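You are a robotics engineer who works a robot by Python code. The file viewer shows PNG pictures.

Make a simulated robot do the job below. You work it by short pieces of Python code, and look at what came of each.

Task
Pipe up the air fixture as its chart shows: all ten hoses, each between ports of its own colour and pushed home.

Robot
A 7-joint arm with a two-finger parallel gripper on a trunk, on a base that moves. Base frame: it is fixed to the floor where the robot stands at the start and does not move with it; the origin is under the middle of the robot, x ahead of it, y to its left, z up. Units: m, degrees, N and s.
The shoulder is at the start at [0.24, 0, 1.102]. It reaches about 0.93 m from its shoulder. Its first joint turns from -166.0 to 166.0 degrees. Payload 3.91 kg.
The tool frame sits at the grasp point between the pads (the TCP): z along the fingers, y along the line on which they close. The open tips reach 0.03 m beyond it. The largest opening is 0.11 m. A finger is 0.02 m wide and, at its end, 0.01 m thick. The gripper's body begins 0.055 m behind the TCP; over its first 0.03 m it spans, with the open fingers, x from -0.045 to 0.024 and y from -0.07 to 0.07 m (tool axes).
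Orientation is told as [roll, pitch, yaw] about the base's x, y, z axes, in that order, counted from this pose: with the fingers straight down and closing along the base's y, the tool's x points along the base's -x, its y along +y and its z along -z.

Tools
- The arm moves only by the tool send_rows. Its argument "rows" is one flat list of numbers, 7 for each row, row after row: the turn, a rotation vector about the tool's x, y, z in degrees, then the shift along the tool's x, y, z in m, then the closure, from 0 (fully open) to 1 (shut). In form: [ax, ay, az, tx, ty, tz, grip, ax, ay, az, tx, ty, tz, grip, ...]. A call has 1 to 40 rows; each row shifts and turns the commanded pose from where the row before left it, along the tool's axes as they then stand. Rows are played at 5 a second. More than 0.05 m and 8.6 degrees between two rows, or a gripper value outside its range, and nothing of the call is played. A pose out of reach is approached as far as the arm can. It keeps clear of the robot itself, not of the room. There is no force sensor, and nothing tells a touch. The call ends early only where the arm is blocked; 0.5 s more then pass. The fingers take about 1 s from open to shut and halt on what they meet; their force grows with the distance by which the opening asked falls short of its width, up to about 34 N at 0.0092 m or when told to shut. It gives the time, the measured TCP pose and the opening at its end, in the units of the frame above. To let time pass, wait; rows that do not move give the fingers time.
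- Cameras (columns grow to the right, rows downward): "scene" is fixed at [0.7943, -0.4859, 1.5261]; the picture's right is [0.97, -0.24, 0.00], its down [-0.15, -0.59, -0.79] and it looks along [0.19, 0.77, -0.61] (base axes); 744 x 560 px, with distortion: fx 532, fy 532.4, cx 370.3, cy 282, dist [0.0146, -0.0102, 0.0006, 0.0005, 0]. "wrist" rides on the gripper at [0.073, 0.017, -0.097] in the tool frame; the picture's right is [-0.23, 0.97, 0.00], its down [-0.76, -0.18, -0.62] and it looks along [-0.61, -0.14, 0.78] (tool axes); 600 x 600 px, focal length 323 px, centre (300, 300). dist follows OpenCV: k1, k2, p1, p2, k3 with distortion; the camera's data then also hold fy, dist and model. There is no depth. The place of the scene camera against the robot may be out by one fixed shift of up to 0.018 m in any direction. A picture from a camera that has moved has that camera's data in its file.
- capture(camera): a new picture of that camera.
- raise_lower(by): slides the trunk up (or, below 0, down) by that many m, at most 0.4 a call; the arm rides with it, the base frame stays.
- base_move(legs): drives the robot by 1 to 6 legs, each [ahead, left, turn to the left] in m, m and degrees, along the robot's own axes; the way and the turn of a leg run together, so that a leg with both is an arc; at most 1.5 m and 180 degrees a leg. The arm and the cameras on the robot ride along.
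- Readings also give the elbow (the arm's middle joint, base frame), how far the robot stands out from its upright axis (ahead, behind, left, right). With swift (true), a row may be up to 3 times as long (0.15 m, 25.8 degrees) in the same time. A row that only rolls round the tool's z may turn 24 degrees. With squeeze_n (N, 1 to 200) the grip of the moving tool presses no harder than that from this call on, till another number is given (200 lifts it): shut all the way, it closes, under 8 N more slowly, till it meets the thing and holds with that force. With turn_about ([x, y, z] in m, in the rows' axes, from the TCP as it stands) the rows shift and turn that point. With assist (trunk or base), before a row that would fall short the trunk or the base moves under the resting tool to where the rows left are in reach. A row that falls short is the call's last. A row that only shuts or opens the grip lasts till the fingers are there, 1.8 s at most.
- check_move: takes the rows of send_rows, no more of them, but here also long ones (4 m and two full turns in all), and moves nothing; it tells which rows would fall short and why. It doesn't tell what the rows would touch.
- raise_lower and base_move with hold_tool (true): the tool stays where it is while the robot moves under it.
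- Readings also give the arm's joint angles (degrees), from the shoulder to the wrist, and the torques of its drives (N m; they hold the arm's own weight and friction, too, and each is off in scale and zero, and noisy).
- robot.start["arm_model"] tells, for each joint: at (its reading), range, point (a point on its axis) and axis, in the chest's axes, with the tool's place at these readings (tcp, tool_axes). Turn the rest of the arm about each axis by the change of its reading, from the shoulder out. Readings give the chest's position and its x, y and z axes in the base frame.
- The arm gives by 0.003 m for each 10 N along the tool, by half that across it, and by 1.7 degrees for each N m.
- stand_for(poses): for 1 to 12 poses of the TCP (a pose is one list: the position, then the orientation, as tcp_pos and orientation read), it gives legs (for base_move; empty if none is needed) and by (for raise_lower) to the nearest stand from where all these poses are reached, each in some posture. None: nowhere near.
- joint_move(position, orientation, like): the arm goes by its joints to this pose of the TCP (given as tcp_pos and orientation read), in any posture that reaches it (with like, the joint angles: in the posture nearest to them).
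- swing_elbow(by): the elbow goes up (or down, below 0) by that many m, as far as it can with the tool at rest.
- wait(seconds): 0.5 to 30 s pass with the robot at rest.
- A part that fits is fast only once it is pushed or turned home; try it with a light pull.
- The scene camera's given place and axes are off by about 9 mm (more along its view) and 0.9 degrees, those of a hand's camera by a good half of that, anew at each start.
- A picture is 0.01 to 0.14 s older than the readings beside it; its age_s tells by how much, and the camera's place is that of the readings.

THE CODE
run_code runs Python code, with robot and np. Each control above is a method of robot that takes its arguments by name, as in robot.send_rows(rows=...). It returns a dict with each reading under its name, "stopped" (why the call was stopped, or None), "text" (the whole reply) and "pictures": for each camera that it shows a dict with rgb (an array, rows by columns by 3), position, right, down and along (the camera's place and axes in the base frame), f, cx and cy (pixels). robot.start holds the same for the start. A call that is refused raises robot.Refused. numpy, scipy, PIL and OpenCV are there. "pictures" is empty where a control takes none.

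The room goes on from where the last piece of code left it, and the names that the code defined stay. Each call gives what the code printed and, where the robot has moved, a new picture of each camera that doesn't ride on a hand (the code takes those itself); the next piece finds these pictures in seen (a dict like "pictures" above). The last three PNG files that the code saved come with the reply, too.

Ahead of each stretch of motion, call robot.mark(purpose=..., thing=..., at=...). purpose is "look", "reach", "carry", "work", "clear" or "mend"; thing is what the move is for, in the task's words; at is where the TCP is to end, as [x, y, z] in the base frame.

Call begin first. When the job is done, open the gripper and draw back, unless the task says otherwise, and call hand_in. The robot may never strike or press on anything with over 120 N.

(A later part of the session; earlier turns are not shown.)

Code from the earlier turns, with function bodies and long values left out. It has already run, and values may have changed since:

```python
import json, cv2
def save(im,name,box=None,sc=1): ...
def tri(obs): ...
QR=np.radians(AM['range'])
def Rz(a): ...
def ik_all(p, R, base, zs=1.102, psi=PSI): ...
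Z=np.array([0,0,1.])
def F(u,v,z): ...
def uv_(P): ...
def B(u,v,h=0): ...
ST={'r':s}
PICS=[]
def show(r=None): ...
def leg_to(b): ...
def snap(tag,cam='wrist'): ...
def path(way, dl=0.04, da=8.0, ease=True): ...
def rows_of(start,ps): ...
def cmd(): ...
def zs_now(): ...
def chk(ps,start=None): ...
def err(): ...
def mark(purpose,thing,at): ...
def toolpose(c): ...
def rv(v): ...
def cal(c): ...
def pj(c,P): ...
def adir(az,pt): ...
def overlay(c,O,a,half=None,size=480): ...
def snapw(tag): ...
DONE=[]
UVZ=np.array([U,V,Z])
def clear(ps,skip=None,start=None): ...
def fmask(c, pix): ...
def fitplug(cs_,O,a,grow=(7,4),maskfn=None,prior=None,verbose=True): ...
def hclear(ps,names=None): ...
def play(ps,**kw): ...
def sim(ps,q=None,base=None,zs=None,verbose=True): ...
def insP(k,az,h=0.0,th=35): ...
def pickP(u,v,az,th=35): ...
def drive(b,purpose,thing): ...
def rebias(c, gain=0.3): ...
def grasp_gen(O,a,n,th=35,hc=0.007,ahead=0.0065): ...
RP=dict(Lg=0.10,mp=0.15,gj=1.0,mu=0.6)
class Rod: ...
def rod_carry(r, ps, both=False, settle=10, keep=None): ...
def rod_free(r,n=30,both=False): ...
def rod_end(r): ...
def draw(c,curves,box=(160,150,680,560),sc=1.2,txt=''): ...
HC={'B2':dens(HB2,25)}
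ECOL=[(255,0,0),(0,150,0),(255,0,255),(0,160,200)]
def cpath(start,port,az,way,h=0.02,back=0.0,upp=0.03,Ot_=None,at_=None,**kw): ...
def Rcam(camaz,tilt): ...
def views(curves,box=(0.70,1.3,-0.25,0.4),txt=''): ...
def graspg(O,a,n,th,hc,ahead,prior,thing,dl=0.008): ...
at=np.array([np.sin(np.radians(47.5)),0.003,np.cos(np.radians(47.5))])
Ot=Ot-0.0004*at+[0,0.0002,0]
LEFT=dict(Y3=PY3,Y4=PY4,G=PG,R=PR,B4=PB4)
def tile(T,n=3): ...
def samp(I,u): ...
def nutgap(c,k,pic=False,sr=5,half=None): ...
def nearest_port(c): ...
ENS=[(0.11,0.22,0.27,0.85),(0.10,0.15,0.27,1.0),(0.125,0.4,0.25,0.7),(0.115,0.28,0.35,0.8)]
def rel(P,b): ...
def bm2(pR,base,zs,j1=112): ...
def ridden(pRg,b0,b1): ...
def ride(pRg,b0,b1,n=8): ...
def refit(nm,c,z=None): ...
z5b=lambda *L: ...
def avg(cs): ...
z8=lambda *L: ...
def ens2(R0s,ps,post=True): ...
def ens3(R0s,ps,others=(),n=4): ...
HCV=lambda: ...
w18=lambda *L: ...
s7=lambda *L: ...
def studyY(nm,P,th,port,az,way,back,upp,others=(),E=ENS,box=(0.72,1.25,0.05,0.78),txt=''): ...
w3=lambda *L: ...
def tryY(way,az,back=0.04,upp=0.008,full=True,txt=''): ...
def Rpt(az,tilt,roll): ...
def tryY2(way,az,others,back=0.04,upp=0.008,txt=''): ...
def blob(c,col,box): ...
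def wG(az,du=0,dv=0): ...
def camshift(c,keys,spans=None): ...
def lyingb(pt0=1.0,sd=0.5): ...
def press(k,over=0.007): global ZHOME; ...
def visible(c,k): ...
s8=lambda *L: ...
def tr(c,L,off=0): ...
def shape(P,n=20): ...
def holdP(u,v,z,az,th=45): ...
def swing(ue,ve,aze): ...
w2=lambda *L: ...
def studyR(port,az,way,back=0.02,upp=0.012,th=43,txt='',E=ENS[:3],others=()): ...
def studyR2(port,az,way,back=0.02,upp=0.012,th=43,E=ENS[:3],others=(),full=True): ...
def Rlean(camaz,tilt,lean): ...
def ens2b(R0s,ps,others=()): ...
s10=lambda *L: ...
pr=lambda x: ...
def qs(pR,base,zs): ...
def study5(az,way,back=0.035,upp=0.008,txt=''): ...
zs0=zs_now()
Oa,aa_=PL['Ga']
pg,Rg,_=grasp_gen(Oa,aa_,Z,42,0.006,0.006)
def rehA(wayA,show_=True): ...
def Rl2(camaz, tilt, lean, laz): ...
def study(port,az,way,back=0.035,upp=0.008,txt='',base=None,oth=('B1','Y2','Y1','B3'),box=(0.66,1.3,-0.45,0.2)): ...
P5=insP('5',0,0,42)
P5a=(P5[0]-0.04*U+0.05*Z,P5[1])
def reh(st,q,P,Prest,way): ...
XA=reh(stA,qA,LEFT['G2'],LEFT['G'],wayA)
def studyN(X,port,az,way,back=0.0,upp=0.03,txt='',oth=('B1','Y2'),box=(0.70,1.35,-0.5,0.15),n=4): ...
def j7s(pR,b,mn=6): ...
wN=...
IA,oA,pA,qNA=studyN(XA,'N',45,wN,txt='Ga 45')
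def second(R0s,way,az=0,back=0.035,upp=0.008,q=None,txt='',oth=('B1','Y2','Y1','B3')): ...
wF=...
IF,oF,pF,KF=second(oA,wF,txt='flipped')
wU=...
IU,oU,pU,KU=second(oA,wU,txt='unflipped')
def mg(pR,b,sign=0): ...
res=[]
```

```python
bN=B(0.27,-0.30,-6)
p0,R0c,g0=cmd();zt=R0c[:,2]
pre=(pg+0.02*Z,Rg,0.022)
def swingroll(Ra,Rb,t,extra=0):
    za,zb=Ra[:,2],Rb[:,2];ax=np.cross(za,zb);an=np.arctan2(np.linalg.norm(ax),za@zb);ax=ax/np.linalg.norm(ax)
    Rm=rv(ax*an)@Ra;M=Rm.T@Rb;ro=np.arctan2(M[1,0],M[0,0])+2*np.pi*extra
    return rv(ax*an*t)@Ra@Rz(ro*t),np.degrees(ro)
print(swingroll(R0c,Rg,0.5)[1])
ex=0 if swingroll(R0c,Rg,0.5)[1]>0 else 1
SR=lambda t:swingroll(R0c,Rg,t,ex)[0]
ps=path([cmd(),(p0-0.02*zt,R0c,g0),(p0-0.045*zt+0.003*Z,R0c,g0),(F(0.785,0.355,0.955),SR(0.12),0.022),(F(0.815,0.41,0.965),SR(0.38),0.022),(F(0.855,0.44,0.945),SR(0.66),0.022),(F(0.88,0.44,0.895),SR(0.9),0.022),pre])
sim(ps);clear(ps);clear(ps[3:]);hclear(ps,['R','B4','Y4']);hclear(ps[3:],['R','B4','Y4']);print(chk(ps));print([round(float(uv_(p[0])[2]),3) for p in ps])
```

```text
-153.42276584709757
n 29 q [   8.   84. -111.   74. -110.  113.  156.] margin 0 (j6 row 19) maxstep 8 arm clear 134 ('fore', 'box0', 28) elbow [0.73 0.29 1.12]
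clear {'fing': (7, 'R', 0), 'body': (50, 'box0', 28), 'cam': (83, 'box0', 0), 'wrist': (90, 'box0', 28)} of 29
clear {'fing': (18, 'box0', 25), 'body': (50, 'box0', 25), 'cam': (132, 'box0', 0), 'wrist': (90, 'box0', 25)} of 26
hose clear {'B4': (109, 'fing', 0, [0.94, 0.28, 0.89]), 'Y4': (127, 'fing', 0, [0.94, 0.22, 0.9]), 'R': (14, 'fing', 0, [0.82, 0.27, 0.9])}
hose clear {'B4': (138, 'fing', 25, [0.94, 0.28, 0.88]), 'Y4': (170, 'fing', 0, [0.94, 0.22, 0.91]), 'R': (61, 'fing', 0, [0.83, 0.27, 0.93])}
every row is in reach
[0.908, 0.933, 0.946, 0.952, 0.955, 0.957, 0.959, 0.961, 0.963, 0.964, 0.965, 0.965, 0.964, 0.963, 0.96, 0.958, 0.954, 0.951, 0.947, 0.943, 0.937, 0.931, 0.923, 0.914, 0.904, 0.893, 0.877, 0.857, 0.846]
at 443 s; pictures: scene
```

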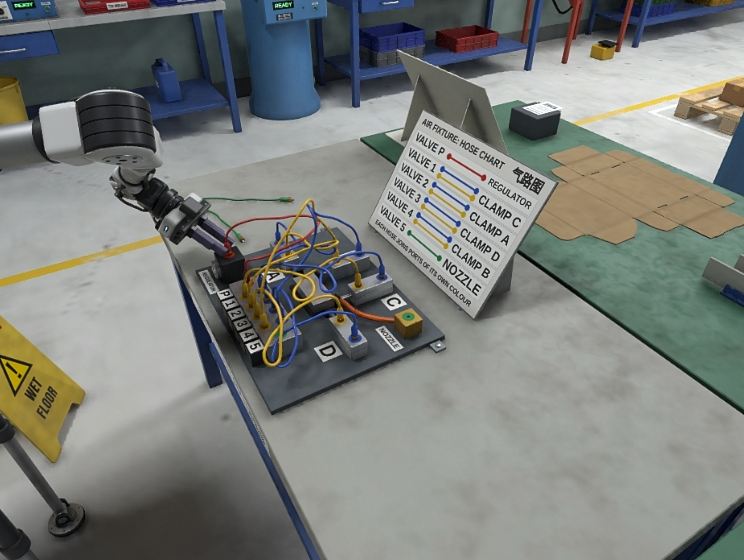

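```python
mark('clear','red hose plug at regulator',ps[2][0]);play(ps[:3]);cR=snapw('afterR')
mark('reach','green hose plug',pre[0]);play(ps[3:]);show();print(err())
c=snapw('pre');print(rebias(c))
print('R gap from retreat',nutgap(cR,'R'))
O,a=fitplug([cal(c)],Oa,aa_,prior=lyingb(1.0,0.5),maskfn=fmask)
save(np.hstack([c['rgb'],overlay(cal(c),O,a,half=60,size=600)]),'a.png')
```

```text
t 449.4 uvz [0.888  0.4329 0.8448] ori [-0.1, 49.3, 109.9] gap 0.0229 q [3.1, 93.5, -125.8, 73.6, -94.5, 102.6, 157.9] elbow [0.73   0.3141 1.1668] base [0.0489, 0.3011, 19.0] chest z 1.166 stopped None
(array([ 1.0961,  1.0014, -1.5073]), array([ 0.204 ,  0.2087, -0.09  ]))
[ 0.4937  0.2095 -0.6311]
R gap from retreat (np.float64(0.45), 21, 0.71)
O [0.8889 0.3967 0.8067] az,pitch [-86.8   1.5] sd [0.1 0.1 0.1] [0.2 0.5] shift []
at 449 s; pictures: scene, a.png
```

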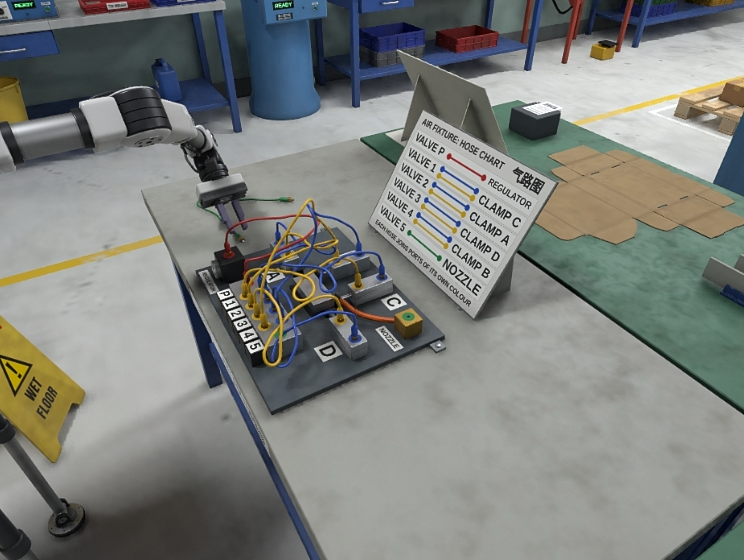

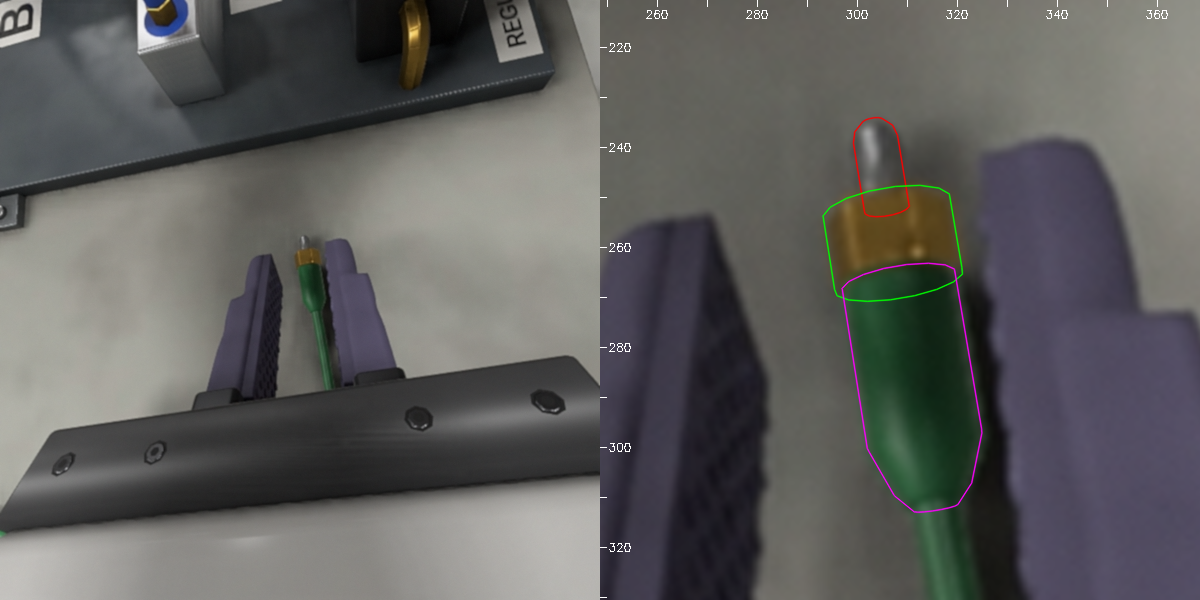

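```python
c=graspg(O,a,Z,42,0.006,0.006,lyingb(1.0,0.5),'green hose plug')
```

```text
clear {'fing': (-1, 'box0', 0), 'body': (30, 'box0', 0), 'cam': (140, 'box0', 0), 'wrist': (70, 'box0', 0)} of 1
t 451.2 uvz [0.8879 0.4293 0.8272] ori [-0.1, 49.3, 109.5] gap 0.0124 q [2.5, 91.6, -126.6, 71.7, -95.1, 101.7, 158.1] elbow [0.7285 0.3187 1.1538] base [0.0489, 0.3011, 19.0] chest z 1.166 stopped None
(array([ 0.8911, -2.2928,  0.5078]), array([ 0.0878, -0.1731,  0.0106]))
O [0.8889 0.3964 0.8067] az,pitch [-87.7   1.4] sd [0.1 0.1 0.1] [0.2 0.5] shift []
in hand [ 6.6  0.4 39.6] [0.6694 0.0173 0.7427] theta 42.0
at 451 s; pictures: scene, b.png
```

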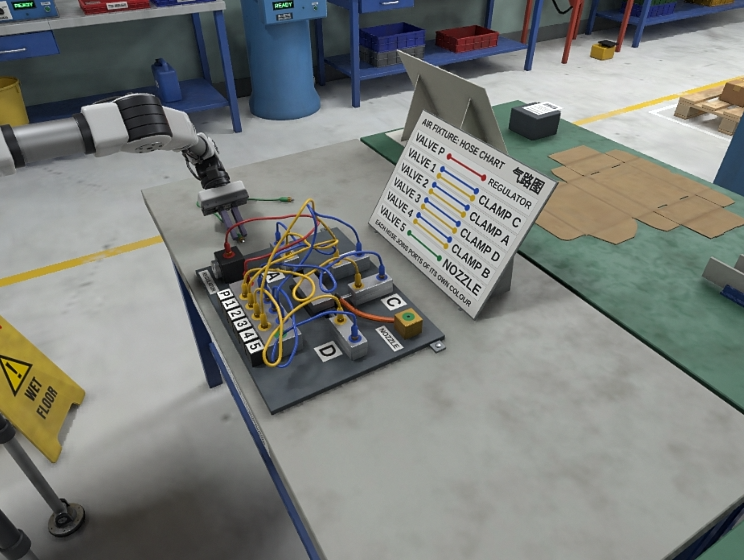

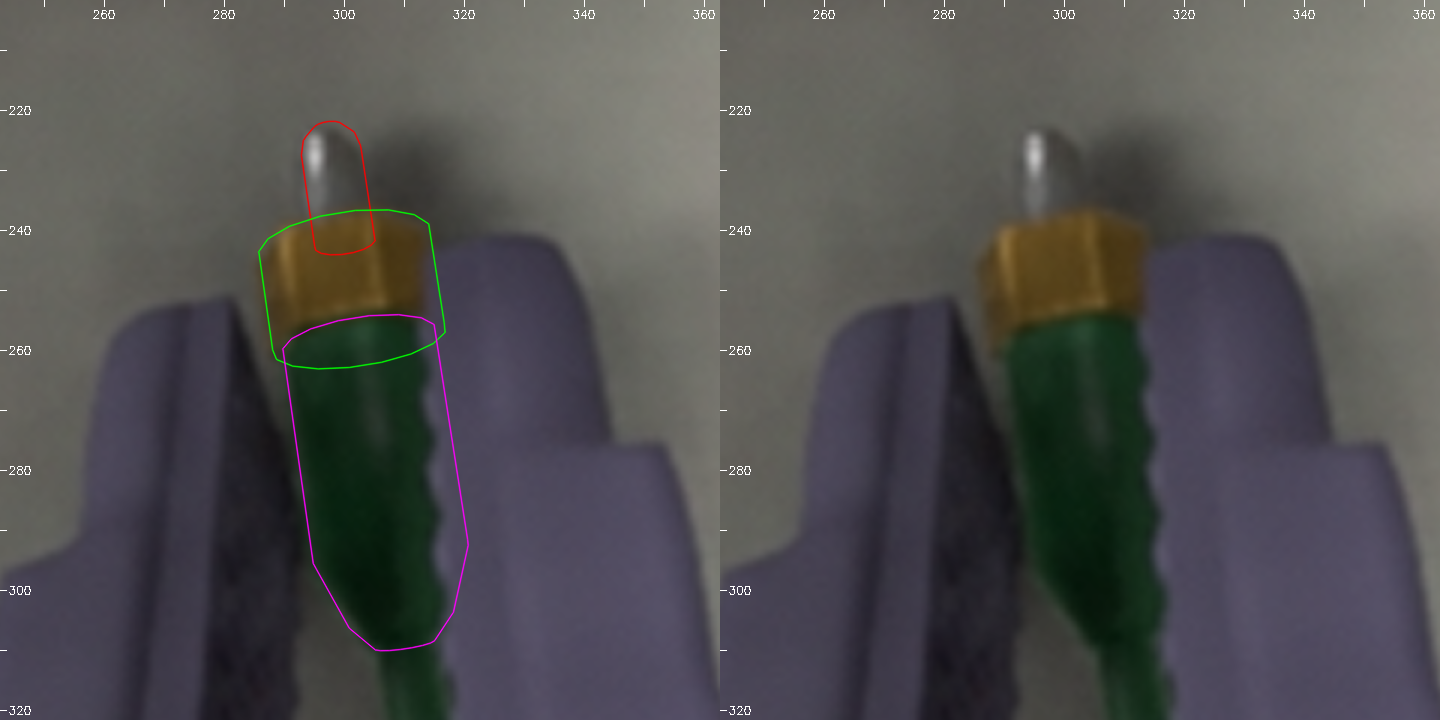

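```python
print([ (p_['gap']) for p_ in PICS if p_['tag']=='shut'])
stA=cmd();oGa,aGa=Ot.copy(),at.copy()
wayA=[((0.885,0.45,0.89),Rcam(-82,-47)),((0.885,0.49,0.97),Rcam(-55,-41)),((0.88,0.53,1.04),Rcam(-5,-29)),((0.86,0.54,1.10),Rcam(58,-12)),((0.82,0.52,1.17),Rlean(125,12,6)),((0.78,0.47,1.26),Rlean(170,28,3)),((0.74,0.38,1.37),Rcam(188,35)),((0.715,0.21,1.45),Rcam(188,37))]
XA=reh(stA,np.array(ST['r']['joint angles']),LEFT['G2'],LEFT['G'],wayA);ps=XA['ps'];print(len(ps));print(chk(ps))
print(robot.check_move(rows=rows_of(cmd(),ps[:20]+ps[20::2][:19]+[ps[-1]]))['text'])
```

```text
[0.0124, 0.0125, 0.0126, 0.0111, 0.0122, 0.0122, 0.0128, 0.0125, 0.0127, 0.0125, 0.0127, 0.011, 0.011, 0.0124, 0.011, 0.0126, 0.0113, 0.0122, 0.0124, 0.0125, 0.0126, 0.0128, 0.0124]
n 45 q [  71.  111.  -26.  102.  -74.  115. -139.] margin 0 (j6 row 42) maxstep 10 arm clear 134 ('fore', 'box0', 0) elbow [ 0.51 -0.01  1.33]
clear {'fing': (112, 'box0', 0), 'body': (152, 'box0', 0), 'cam': (249, 'R', 0), 'wrist': (196, 'box0', 0)} of 42
(array([0.826, 0.262, 1.075]), -49, -83) (array([ 0.94 , -0.372,  1.071]), -8, -83) min d to hoses 0.082
(array([0.817, 0.283, 1.062]), -9, -83) (array([ 0.914, -0.344,  1.061]), 42, -82) min d to hoses 0.081
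(array([0.824, 0.251, 1.088]), -92, -84) (array([ 0.947, -0.405,  1.084]), -74, -85) min d to hoses 0.092
(array([0.825, 0.257, 1.078]), -64, -84) (array([ 0.944, -0.386,  1.074]), -31, -84) min d to hoses 0.084
45
every row is in reach
every row is in reach
at 451 s; pictures: scene
```

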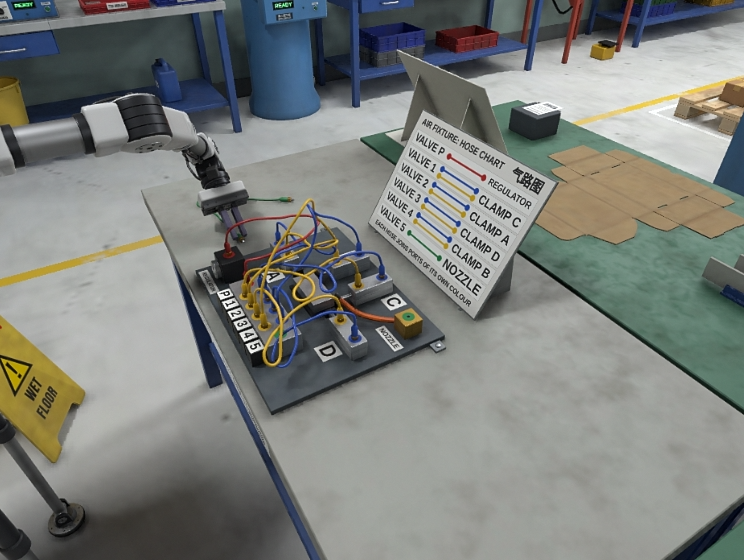

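```python
w1=wayA[:5]+[((0.785,0.485,1.245),Rlean(165,26,3)),((0.755,0.44,1.32),Rcam(183,34))]
ps=path([cmd()]+[(F(*p),R,0) for p,R in w1],da=8.3);print(len(ps));t=chk(ps);print(t)
if t.startswith('every') and len(ps)<=40:
    mark('carry','green hose',ps[-1][0]);play(ps);show();print(err())
    s1=snap('hang','scene');c=snapw('hang')
    save(np.hstack([cv2.resize(s1['rgb'][0:400,100:500],(900,900),interpolation=cv2.INTER_CUBIC),cv2.resize(c['rgb'],(900,900))]),'a.png')
```

```text
37
every row is in reach
t 459.1 uvz [0.754  0.439  1.3195] ori [-0.1, -34.0, 19.1] gap 0.0124 q [44.7, 116.7, -50.2, 114.9, -81.8, 104.7, -102.8] elbow [0.6206 0.1012 1.3495] base [0.0489, 0.3011, 19.0] chest z 1.1664 stopped None
(array([-0.9749, -0.9836, -0.5   ]), array([0.2118, 0.0001, 0.1658]))
at 459 s; pictures: scene, a.png
```

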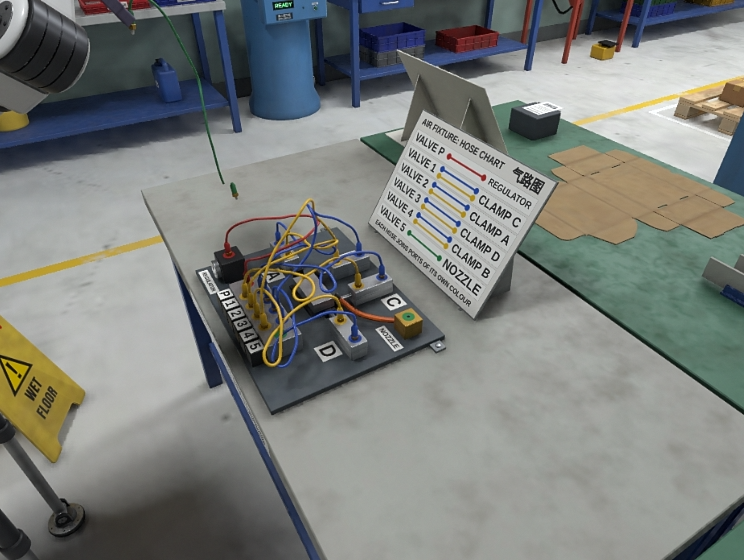

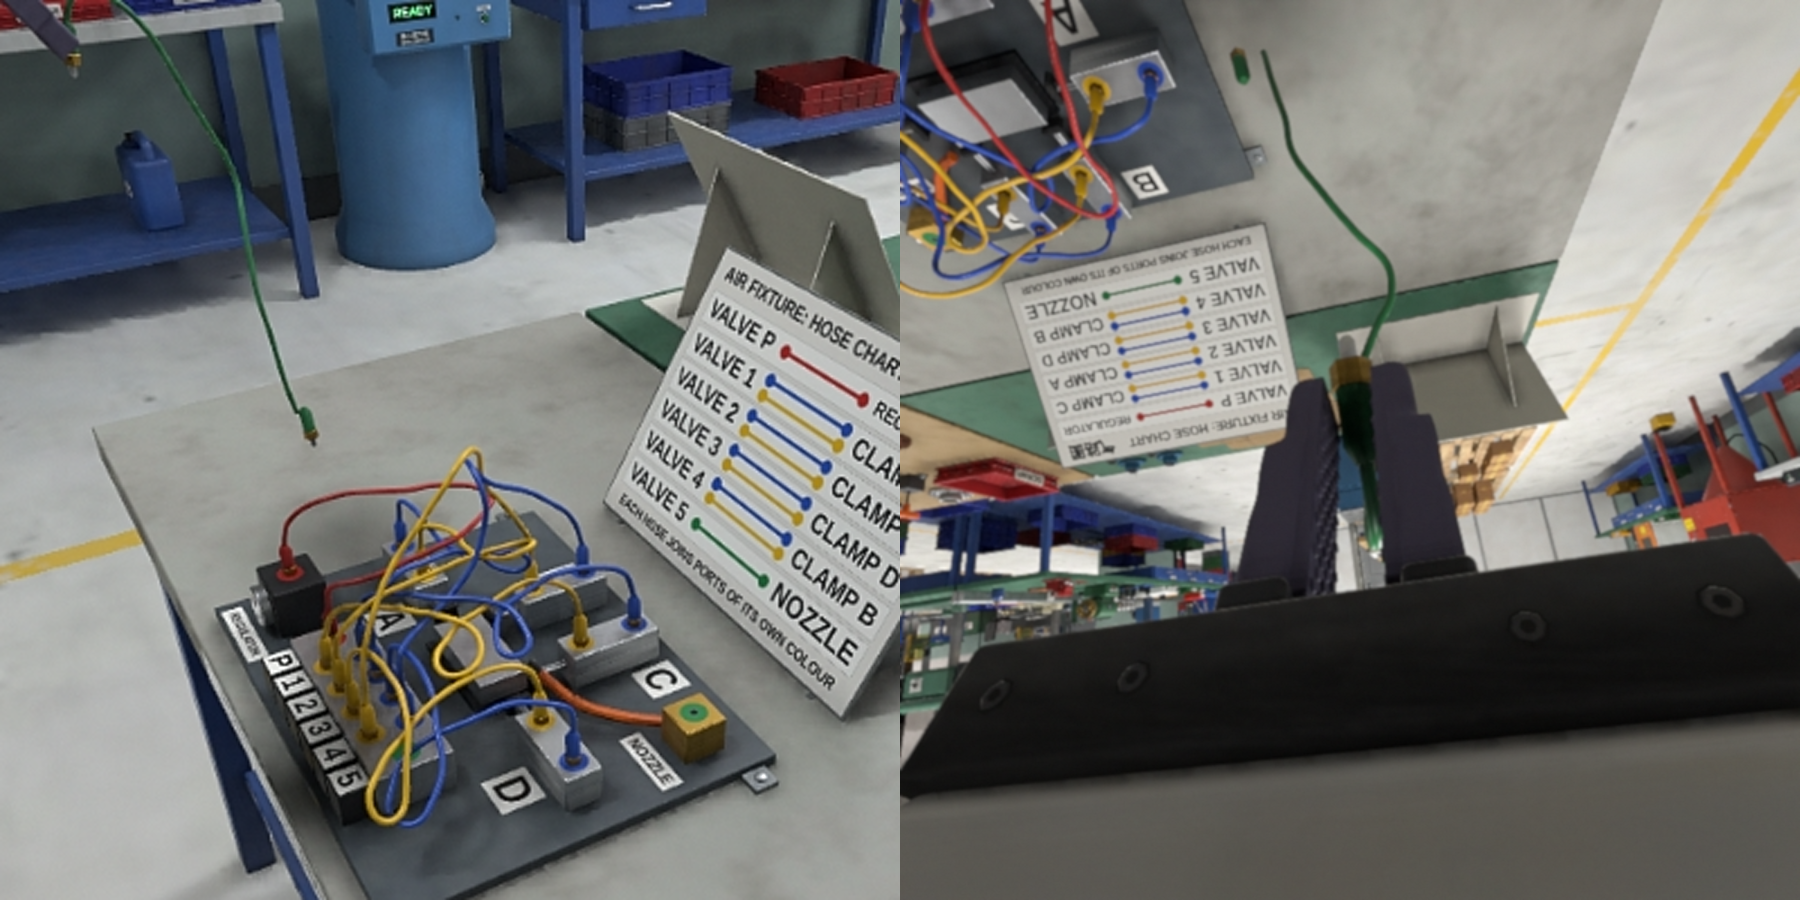

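```python
SW=[]
for i in range(6):
    s1=snap('hang','scene');c=snapw('hang');SW.append((s1,c))
save(np.vstack([np.hstack([cv2.resize(s_['rgb'][120:240,170:290],(300,300),interpolation=cv2.INTER_CUBIC) for s_,c in SW]),np.hstack([cv2.resize(c['rgb'][0:200,180:380],(300,300),interpolation=cv2.INTER_CUBIC) for s_,c in SW])]),'a.png')
```

```text
at 462 s; pictures: a.png
```

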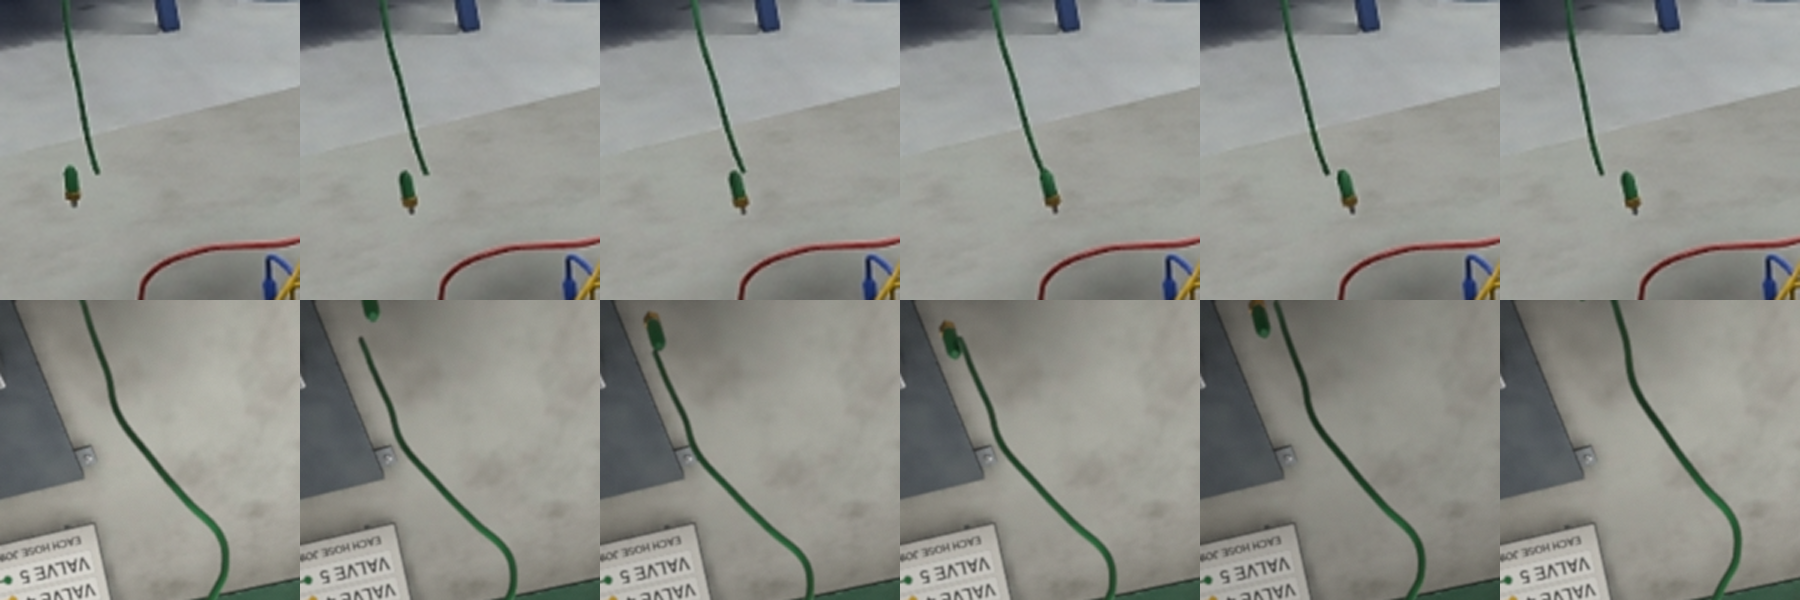

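```python
for i,(sp,wp) in {2:((225.6,201.5),(214.5,12.5)),3:((230.8,201.2),(212,18.7))}.items():
    P,rs=tri([(cal(SW[i][0]),np.array(sp)),(cal(SW[i][1]),np.array(wp))]);print(uv_(P),rs)
H1=[]
for e in ENS:
    RP.update(zip(('Lg','mp','mu','gj'),e));r=Rod(LEFT['G2'],LEFT['G']);r.done=list(DONE);r.others=[];rod_free(r,3);rod_carry(r,[stA]+ps,settle=25);H1.append(r);print(rod_end(r))
RP.update(zip(('Lg','mp','mu','gj'),ENS[0]))
cs=[(r.nodes(),c_) for r,c_ in zip(H1,ECOL)]
save(np.hstack([draw(SW[1][0],cs,box=(100,0,400,300),sc=3),draw(SW[1][1],cs,box=(150,0,450,300),sc=3)]),'a.png')
```

```text
[0.8663 0.3767 0.9295] [array([ 1. , -0.8]), array([-1.1, -3.3])]
[0.8745 0.3715 0.9287] [array([ 0.1, -0.1]), array([-0.2, -0.5])]
(array([0.865, 0.439, 0.947]), -104, -83)
(array([0.867, 0.447, 0.933]), -75, -82)
(array([0.864, 0.44 , 0.959]), -133, -84)
(array([0.864, 0.44 , 0.95 ]), -112, -83)
at 462 s; pictures: a.png
```

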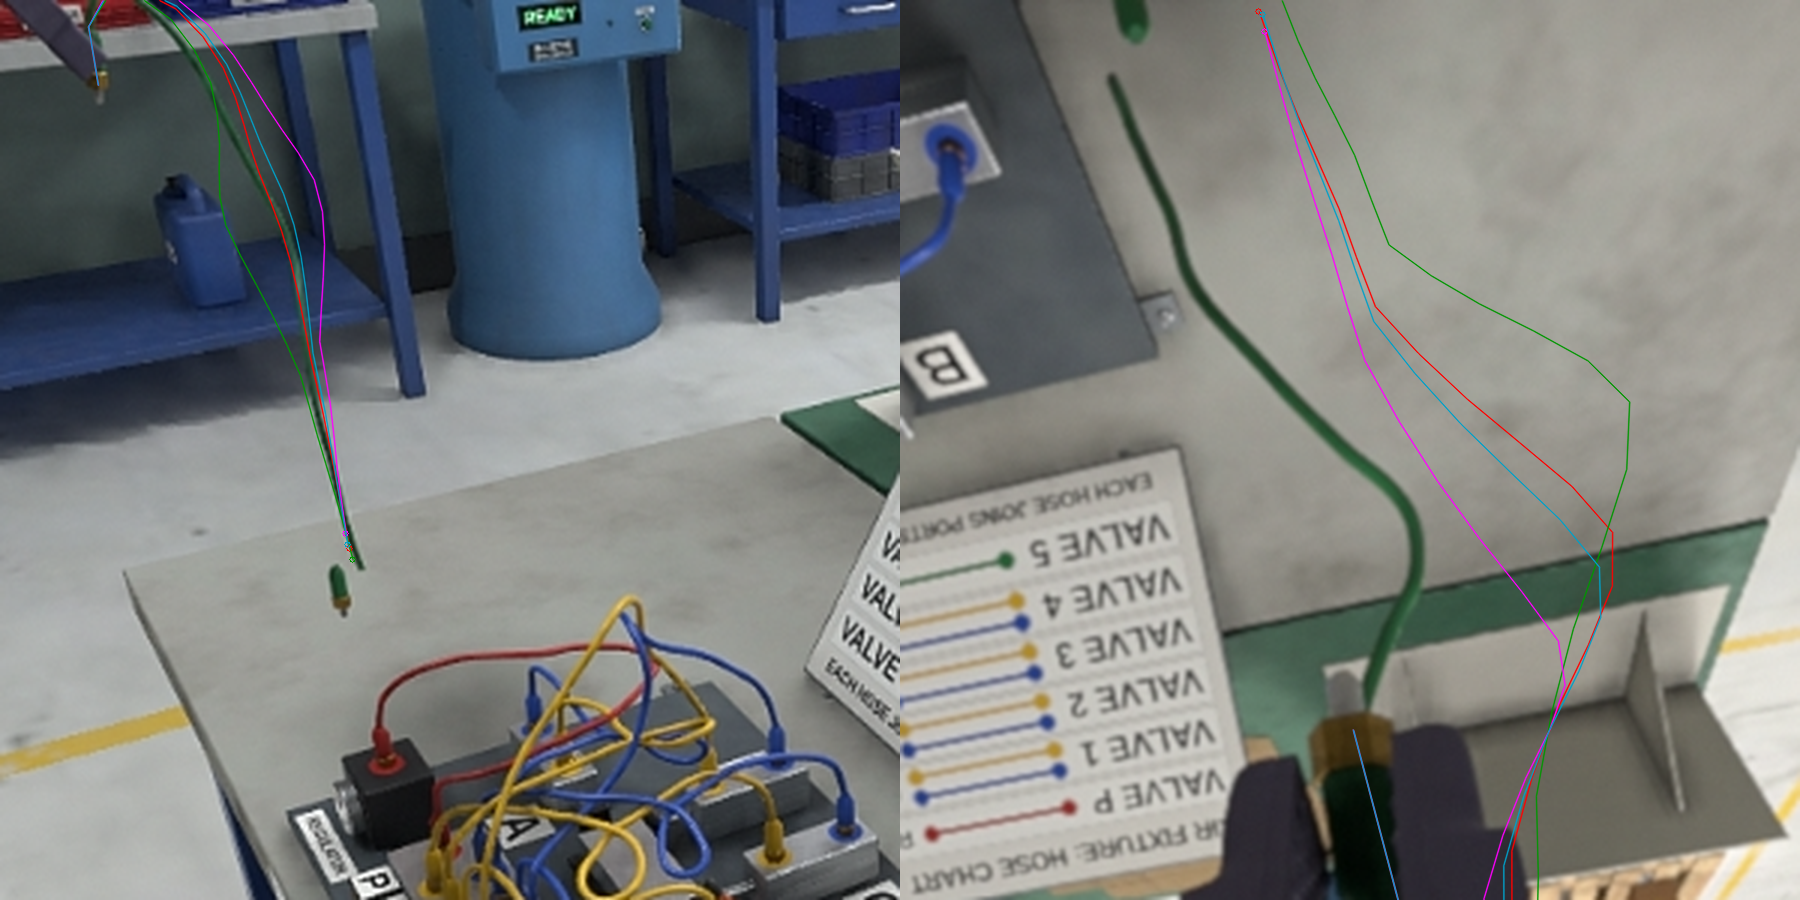

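```python
ps2=path([cmd(),(F(0.735,0.38,1.395),Rcam(187,35),0),(F(0.715,0.21,1.45),Rcam(188,37),0)],dl=0.035);print(len(ps2));t=chk(ps2);print(t);sim(ps2)
print(leg_to(bN))
if t.startswith('every'):
    mark('carry','green hose',ps2[-1][0]);play(ps2);show();print(err())
    s1=snap('hang','scene');c=snapw('hang')
    save(np.hstack([cv2.resize(s1['rgb'][0:400,100:500],(900,900),interpolation=cv2.INTER_CUBIC),cv2.resize(c['rgb'],(900,900))]),'a.png')
```

```text
10
every row is in reach
n 10 q [  71.  111.  -26.  102.  -74.  115. -139.] margin 0 (j6 row 9) maxstep 4 arm clear 416 ('upper', 'box3', 0) elbow [ 0.51 -0.01  1.33]
[0.15521276984791155, -0.5715936121957529, -8.7]
t 467.6 uvz [0.7152 0.21   1.4505] ori [0.1, -36.9, 24.5] gap 0.0124 q [77.8, 114.3, -29.0, 101.5, -69.6, 108.3, -141.8] elbow [ 0.4681 -0.0138  1.3451] base [0.0489, 0.3011, 19.0] chest z 1.1663 stopped None
(array([0.19  , 0.0113, 0.5   ]), array([-0.2202,  0.1001, -0.1597]))
at 468 s; pictures: scene, a.png
```

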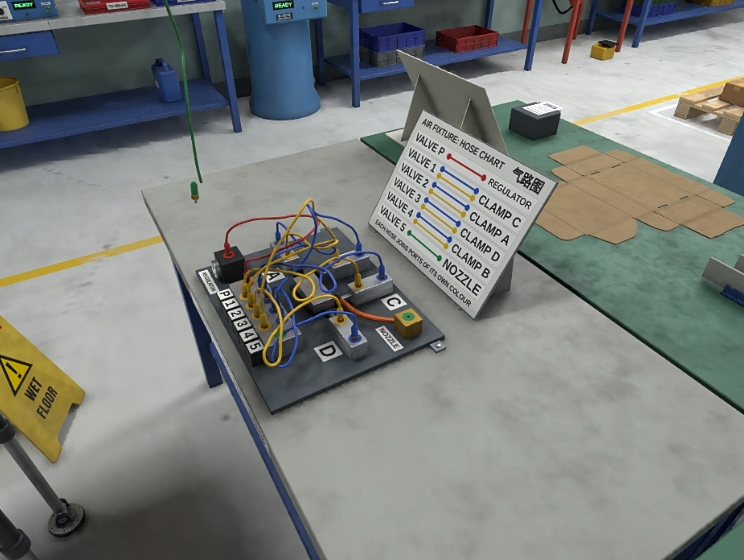

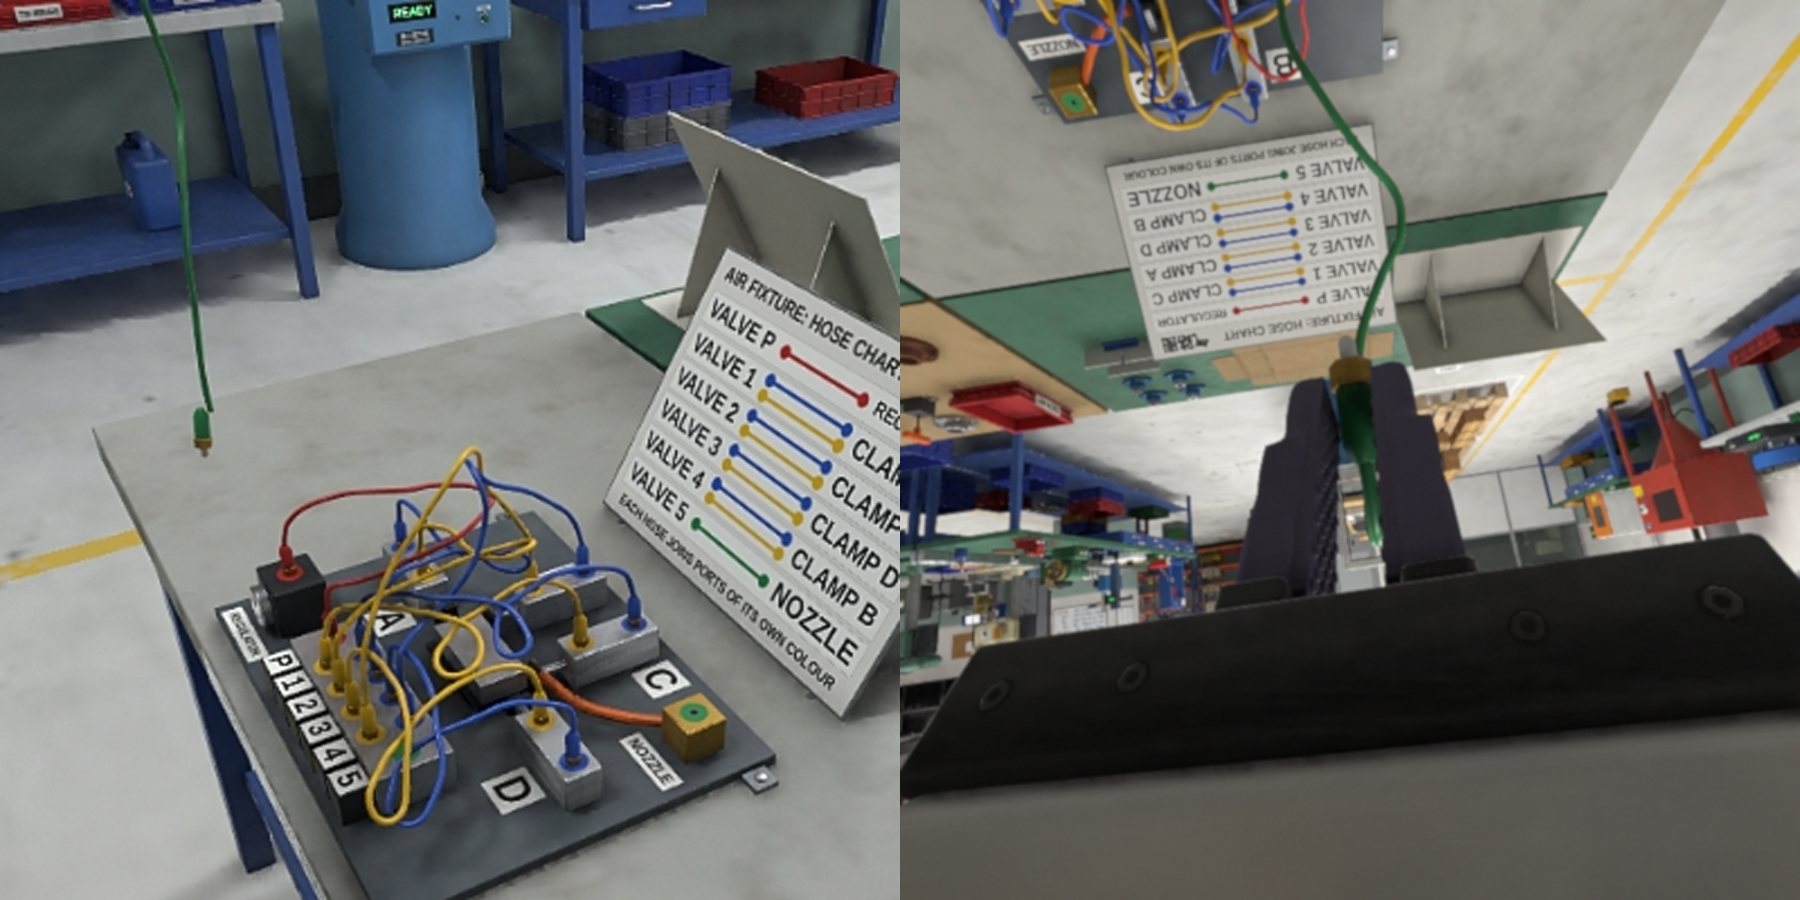

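```python
Pc=cal(s1)['position'];print(uv_(Pc));T=[];cand=[]
for i,c_ in enumerate(PICS):
    if c_['cam']!='wrist': continue
    try: cc=cal(c_)
    except Exception: continue
    for z in (1.526,1.2,0.9,0.4):
        P=np.r_[Pc[:2],z]
        if (P-cc['position'])@cc['along']>0.1:
            u=pj(cc,P)
            if 20<u[0]<580 and 20<u[1]<370: cand.append((z,i,u.round()))
print(len(cand));
for z in (1.526,1.2,0.9,0.4):
    L=[x for x in cand if x[0]==z];print(z,len(L))
    for x in L[::max(1,len(L)//2)][:2]:
        c_=PICS[x[1]];T.append(draw(c_,[(np.array([uv_(np.r_[Pc[:2],zz]) for zz in np.linspace(0,1.526,20)]),(255,0,0))],box=(0,0,600,600),sc=0.8,txt='%s %d'%(z,x[1])))
if T: save(tile(T,3),'a.png')
```

```text
[ 0.628  -0.693   1.5196]
57
1.526 0
1.2 0
0.9 15
0.4 42
at 468 s; pictures: a.png
```

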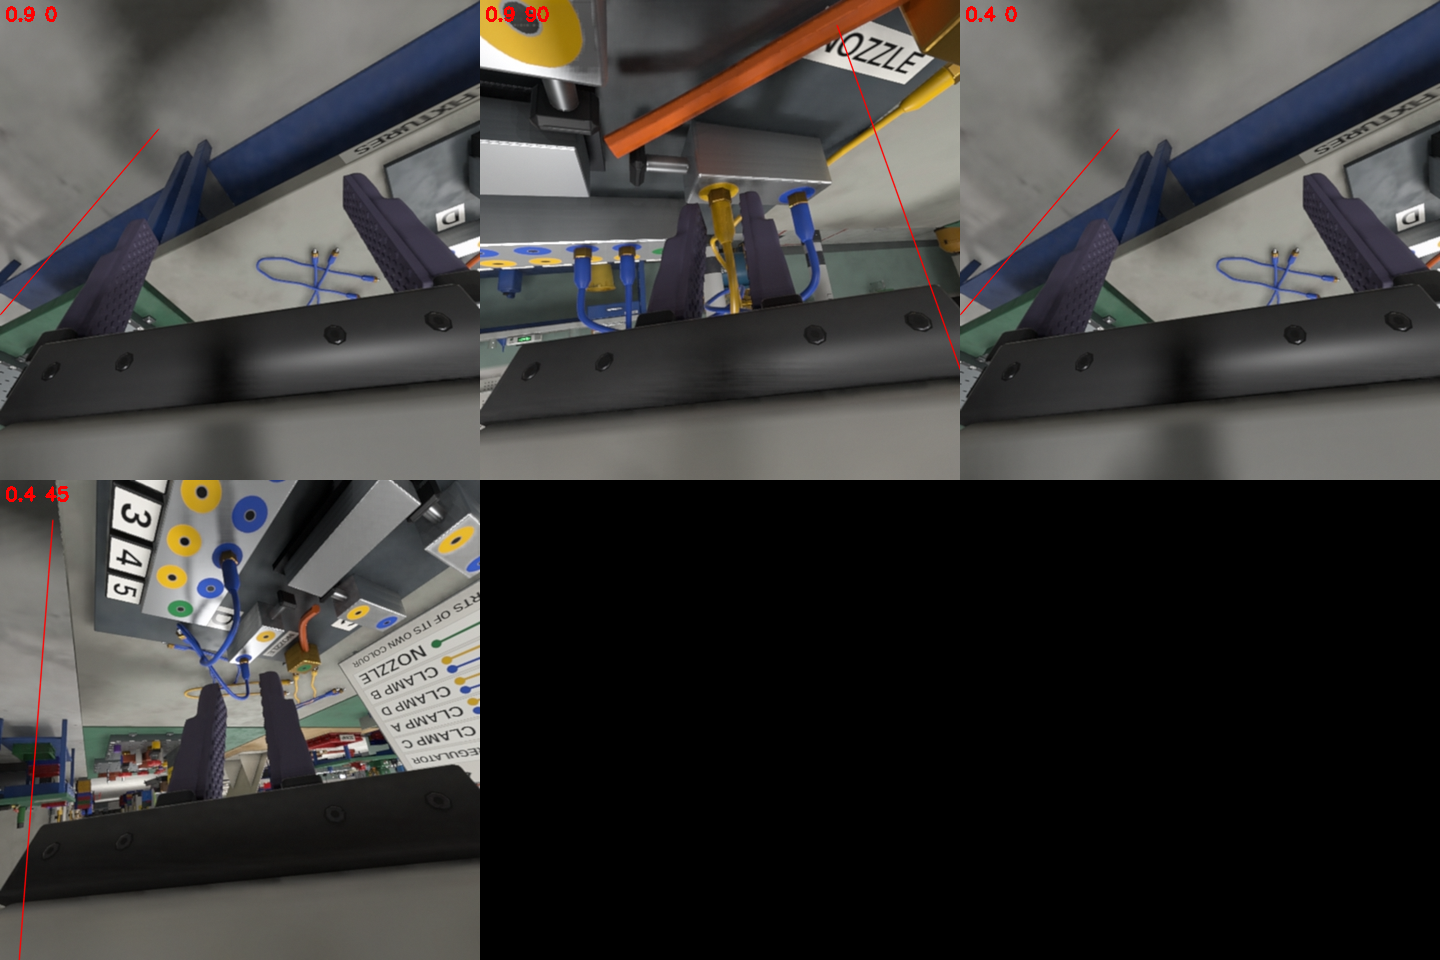

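```python
pbefore=cmd();bbefore=tuple(ST['r']['robot x, y, heading'])
c=drive(bN,'carry','green hose');ST['cmd']=(ST['cmd'][0],ST['cmd'][1],0.0)
s1=snap('hang','scene');c=snapw('hang')
save(np.hstack([cv2.resize(s1['rgb'],(1116,840),interpolation=cv2.INTER_CUBIC),cv2.resize(c['rgb'],(840,840))]),'a.png')
```

```text
t 473.6 uvz [ 0.8352 -0.4595  1.4514] ori [-0.1, -37.0, 15.6] gap 0.0124 q [71.9, 111.4, -26.4, 101.5, -73.9, 114.0, -139.7] elbow [ 0.5861 -0.6432  1.3279] base [0.3358, -0.2147, 10.3] chest z 1.1666 stopped None
base uv [ 0.262  -0.3003  0.    ]
at 474 s; pictures: scene, a.png
```

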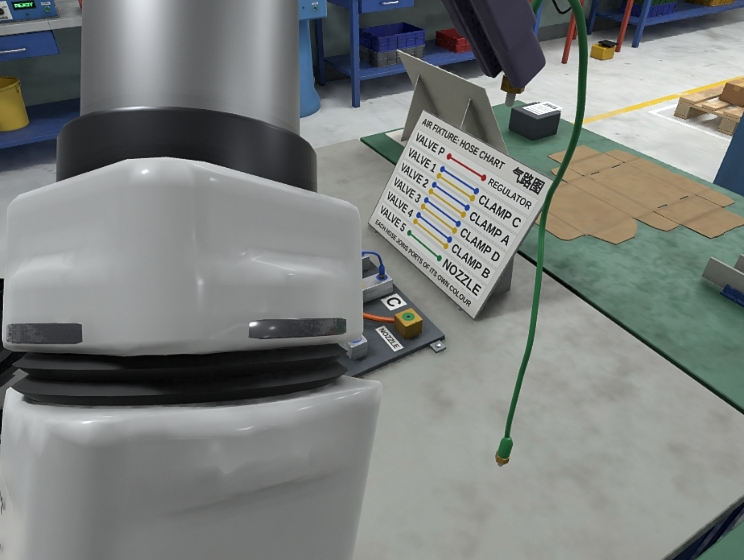

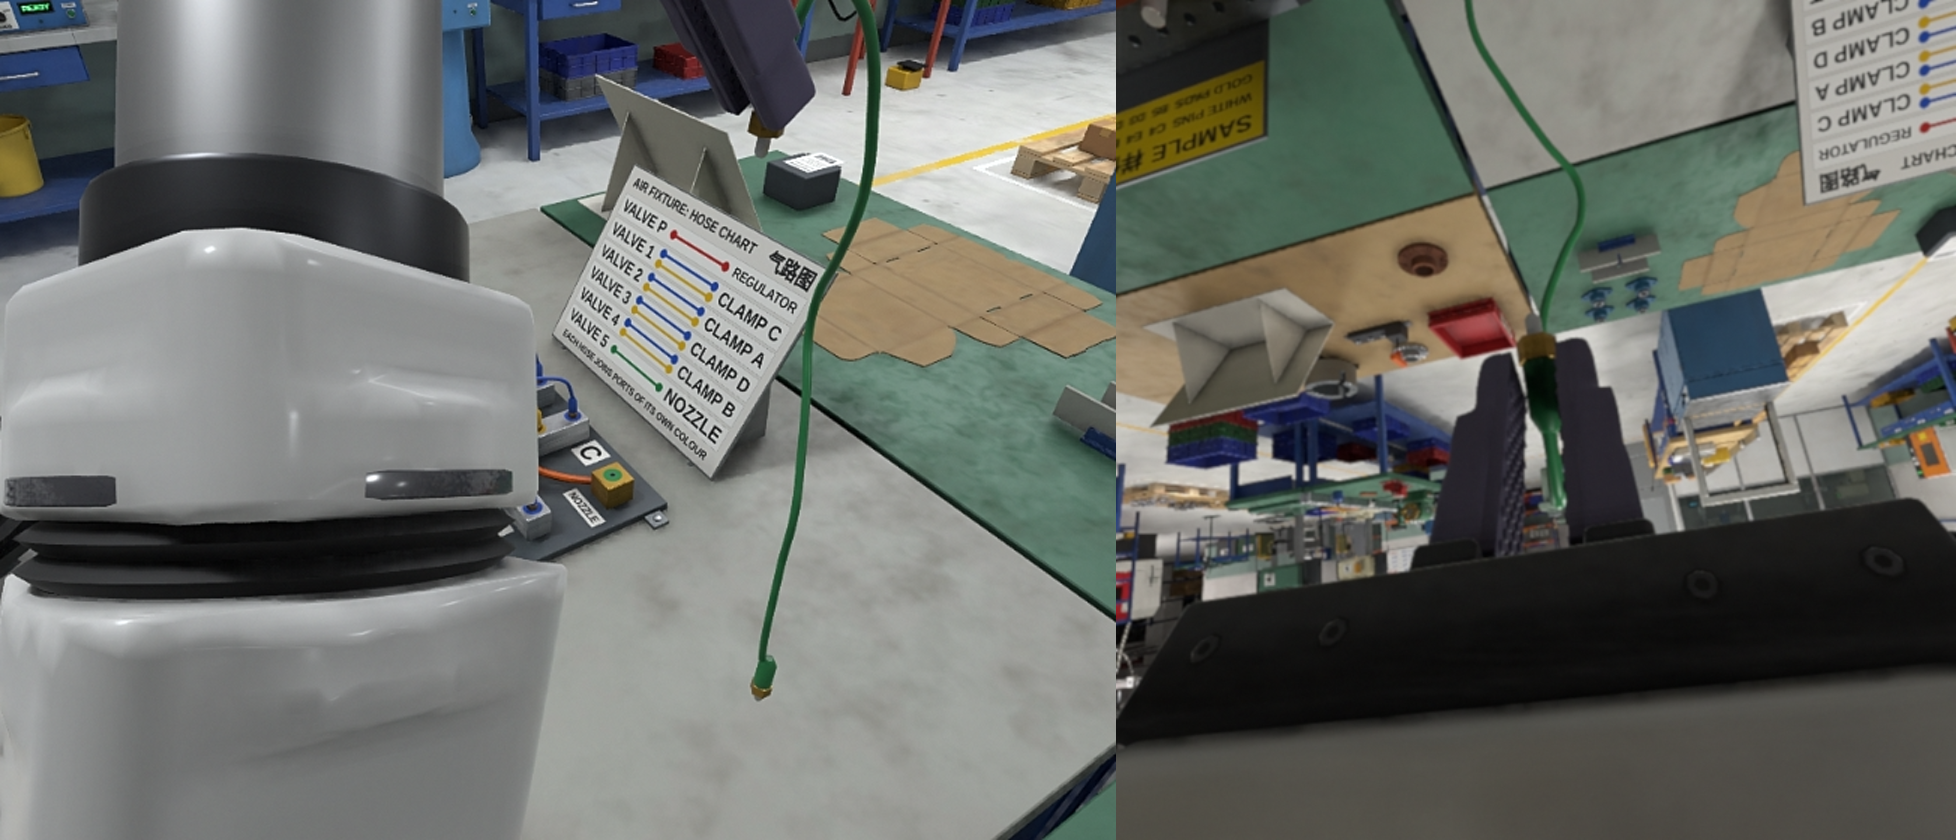

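```python
p_,R_=toolpose(c);Ow,aw=p_+R_@Ot,R_@at
O2,a2=fitplug([cal(c)],Ow,aw,prior=lambda x:np.array([((x[:3]-Ow)@cal(c)['along'])/0.0002,(adir(*x[3:5])-aw)@R_[:,0]/0.01]),maskfn=fmask);print((R_.T@(O2-p_)*1000).round(1),R_.T@a2)
bNr=tuple(ST['r']['robot x, y, heading']);bN=bNr;zs0=zs_now()
H2=[]
rd_=ride(pbefore,bbefore,bNr,10);rd_[-1]=cmd()
for e,r0 in zip(ENS,H1):
    RP.update(zip(('Lg','mp','mu','gj'),e));r=r0.copy();rod_carry(r,[ps[-1]]+ps2+rd_,settle=10);H2.append(r)
RP.update(zip(('Lg','mp','mu','gj'),ENS[0]))
XA=dict(rd=[cmd()],q=np.array(ST['r']['joint angles']),H2=H2)
wN1=[((0.95,-0.42,1.34),Rl2(196,37,10,-80)),((1.03,-0.36,1.20),Rl2(204,40,18,-80)),((1.045,-0.27,1.08),Rl2(213,42,18,-75)),((1.04,-0.17,0.985),Rl2(221,42,10,-70))]
wN2=[((0.98,-0.42,1.34),Rl2(192,37,10,-80)),((1.07,-0.35,1.20),Rl2(198,41,20,-90)),((1.075,-0.26,1.08),Rl2(208,43,22,-90)),((1.05,-0.16,0.985),Rl2(219,43,13,-85))]
wN3=[((0.98,-0.42,1.34),Rl2(192,37,8,-80)),((1.08,-0.32,1.20),Rl2(198,39,14,-80)),((1.085,-0.22,1.09),Rl2(208,42,16,-80)),((1.05,-0.135,0.99),Rl2(219,42,10,-80))]
RES=[studyN(XA,'N',45,w,txt=str(i),upp=0.025) for i,w in enumerate((wN1,wN2,wN3))]
save(np.hstack([r_[0] for r_ in RES]),'a.png')
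save(overlay(cal(s1),O2,a2,half=60,size=600),'b.png')
```

```text
O [ 0.8545 -0.4585  1.4153] az,pitch [152.2 -78.5] sd [0.2 0.1 0.1] [1.2 0.6] shift []
[ 6.5  2.3 40.2] [0.7321 0.0907 0.6751]
n 18 q [  33.   58.  -84.  108. -133.   65. -160.] margin 3 (j6 row 0) maxstep 6 arm clear 115 ('upper', 'box0', 17) elbow [ 0.76 -0.49  0.98]
    (array([ 1.066, -0.323,  0.806]), -116, 0) top 0.92
    (array([ 1.057, -0.326,  0.806]), -117, 0) top 0.91
    (array([ 1.06 , -0.322,  0.805]), -120, -3) top 0.93
    (array([ 1.07 , -0.345,  0.805]), -113, 0) top 0.92
hose clear {'Y2': (65, 'body', 17, [0.93, -0.02, 0.9]), 'B1': (27, 'body', 17, [0.94, -0.07, 0.91]), 'B3': (79, 'body', 17, [0.94, 0.01, 0.94]), 'Y1': (80, 'body', 17, [0.88, -0.04, 0.97])}
clear {'fing': (24, 'box8', 17), 'body': (46, 'Db', 17), 'cam': (75, 'Db', 17), 'wrist': (107, 'Db', 17)} of 18
n 19 q [  33.   61.  -86.  108. -132.   63. -158.] margin 2 (j6 row 0) maxstep 6 arm clear 122 ('upper', 'box0', 14) elbow [ 0.77 -0.5   0.99]
    (array([ 1.094, -0.342,  0.806]), -107, 0) top 0.92
    (array([ 1.179, -0.331,  0.806]), -37, 0) top 0.91
    (array([ 1.082, -0.337,  0.805]), -113, -3) top 0.93
    (array([ 1.092, -0.356,  0.805]), -107, 0) top 0.92
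hose clear {'Y2': (65, 'body', 18, [0.93, -0.02, 0.9]), 'B1': (27, 'body', 18, [0.94, -0.07, 0.91]), 'B3': (79, 'body', 18, [0.94, 0.01, 0.94]), 'Y1': (80, 'body', 18, [0.88, -0.04, 0.97])}
clear {'fing': (24, 'box8', 18), 'body': (46, 'Db', 18), 'cam': (75, 'Db', 18), 'wrist': (107, 'Db', 18)} of 19
n 19 q [  33.   64.  -88.  108. -131.   60. -155.] margin 2 (j6 row 0) maxstep 4 arm clear 145 ('upper', 'box0', 18) elbow [ 0.77 -0.5   1.01]
    (array([ 1.125, -0.33 ,  0.806]), -42, 0) top 0.91
    (array([ 1.118, -0.322,  0.806]), -99, 0) top 0.92
    (array([ 1.115, -0.326,  0.805]), -42, -2) top 0.92
    (array([ 1.121, -0.341,  0.805]), -45, 0) top 0.91
hose clear {'Y2': (65, 'body', 18, [0.93, -0.02, 0.9]), 'B1': (27, 'body', 18, [0.94, -0.07, 0.91]), 'B3': (79, 'body', 18, [0.94, 0.01, 0.94]), 'Y1': (80, 'body', 18, [0.88, -0.04, 0.97])}
clear {'fing': (24, 'box8', 18), 'body': (46, 'Db', 18), 'cam': (75, 'Db', 18), 'wrist': (107, 'Db', 18)} of 19
at 474 s; pictures: a.png, b.png
```

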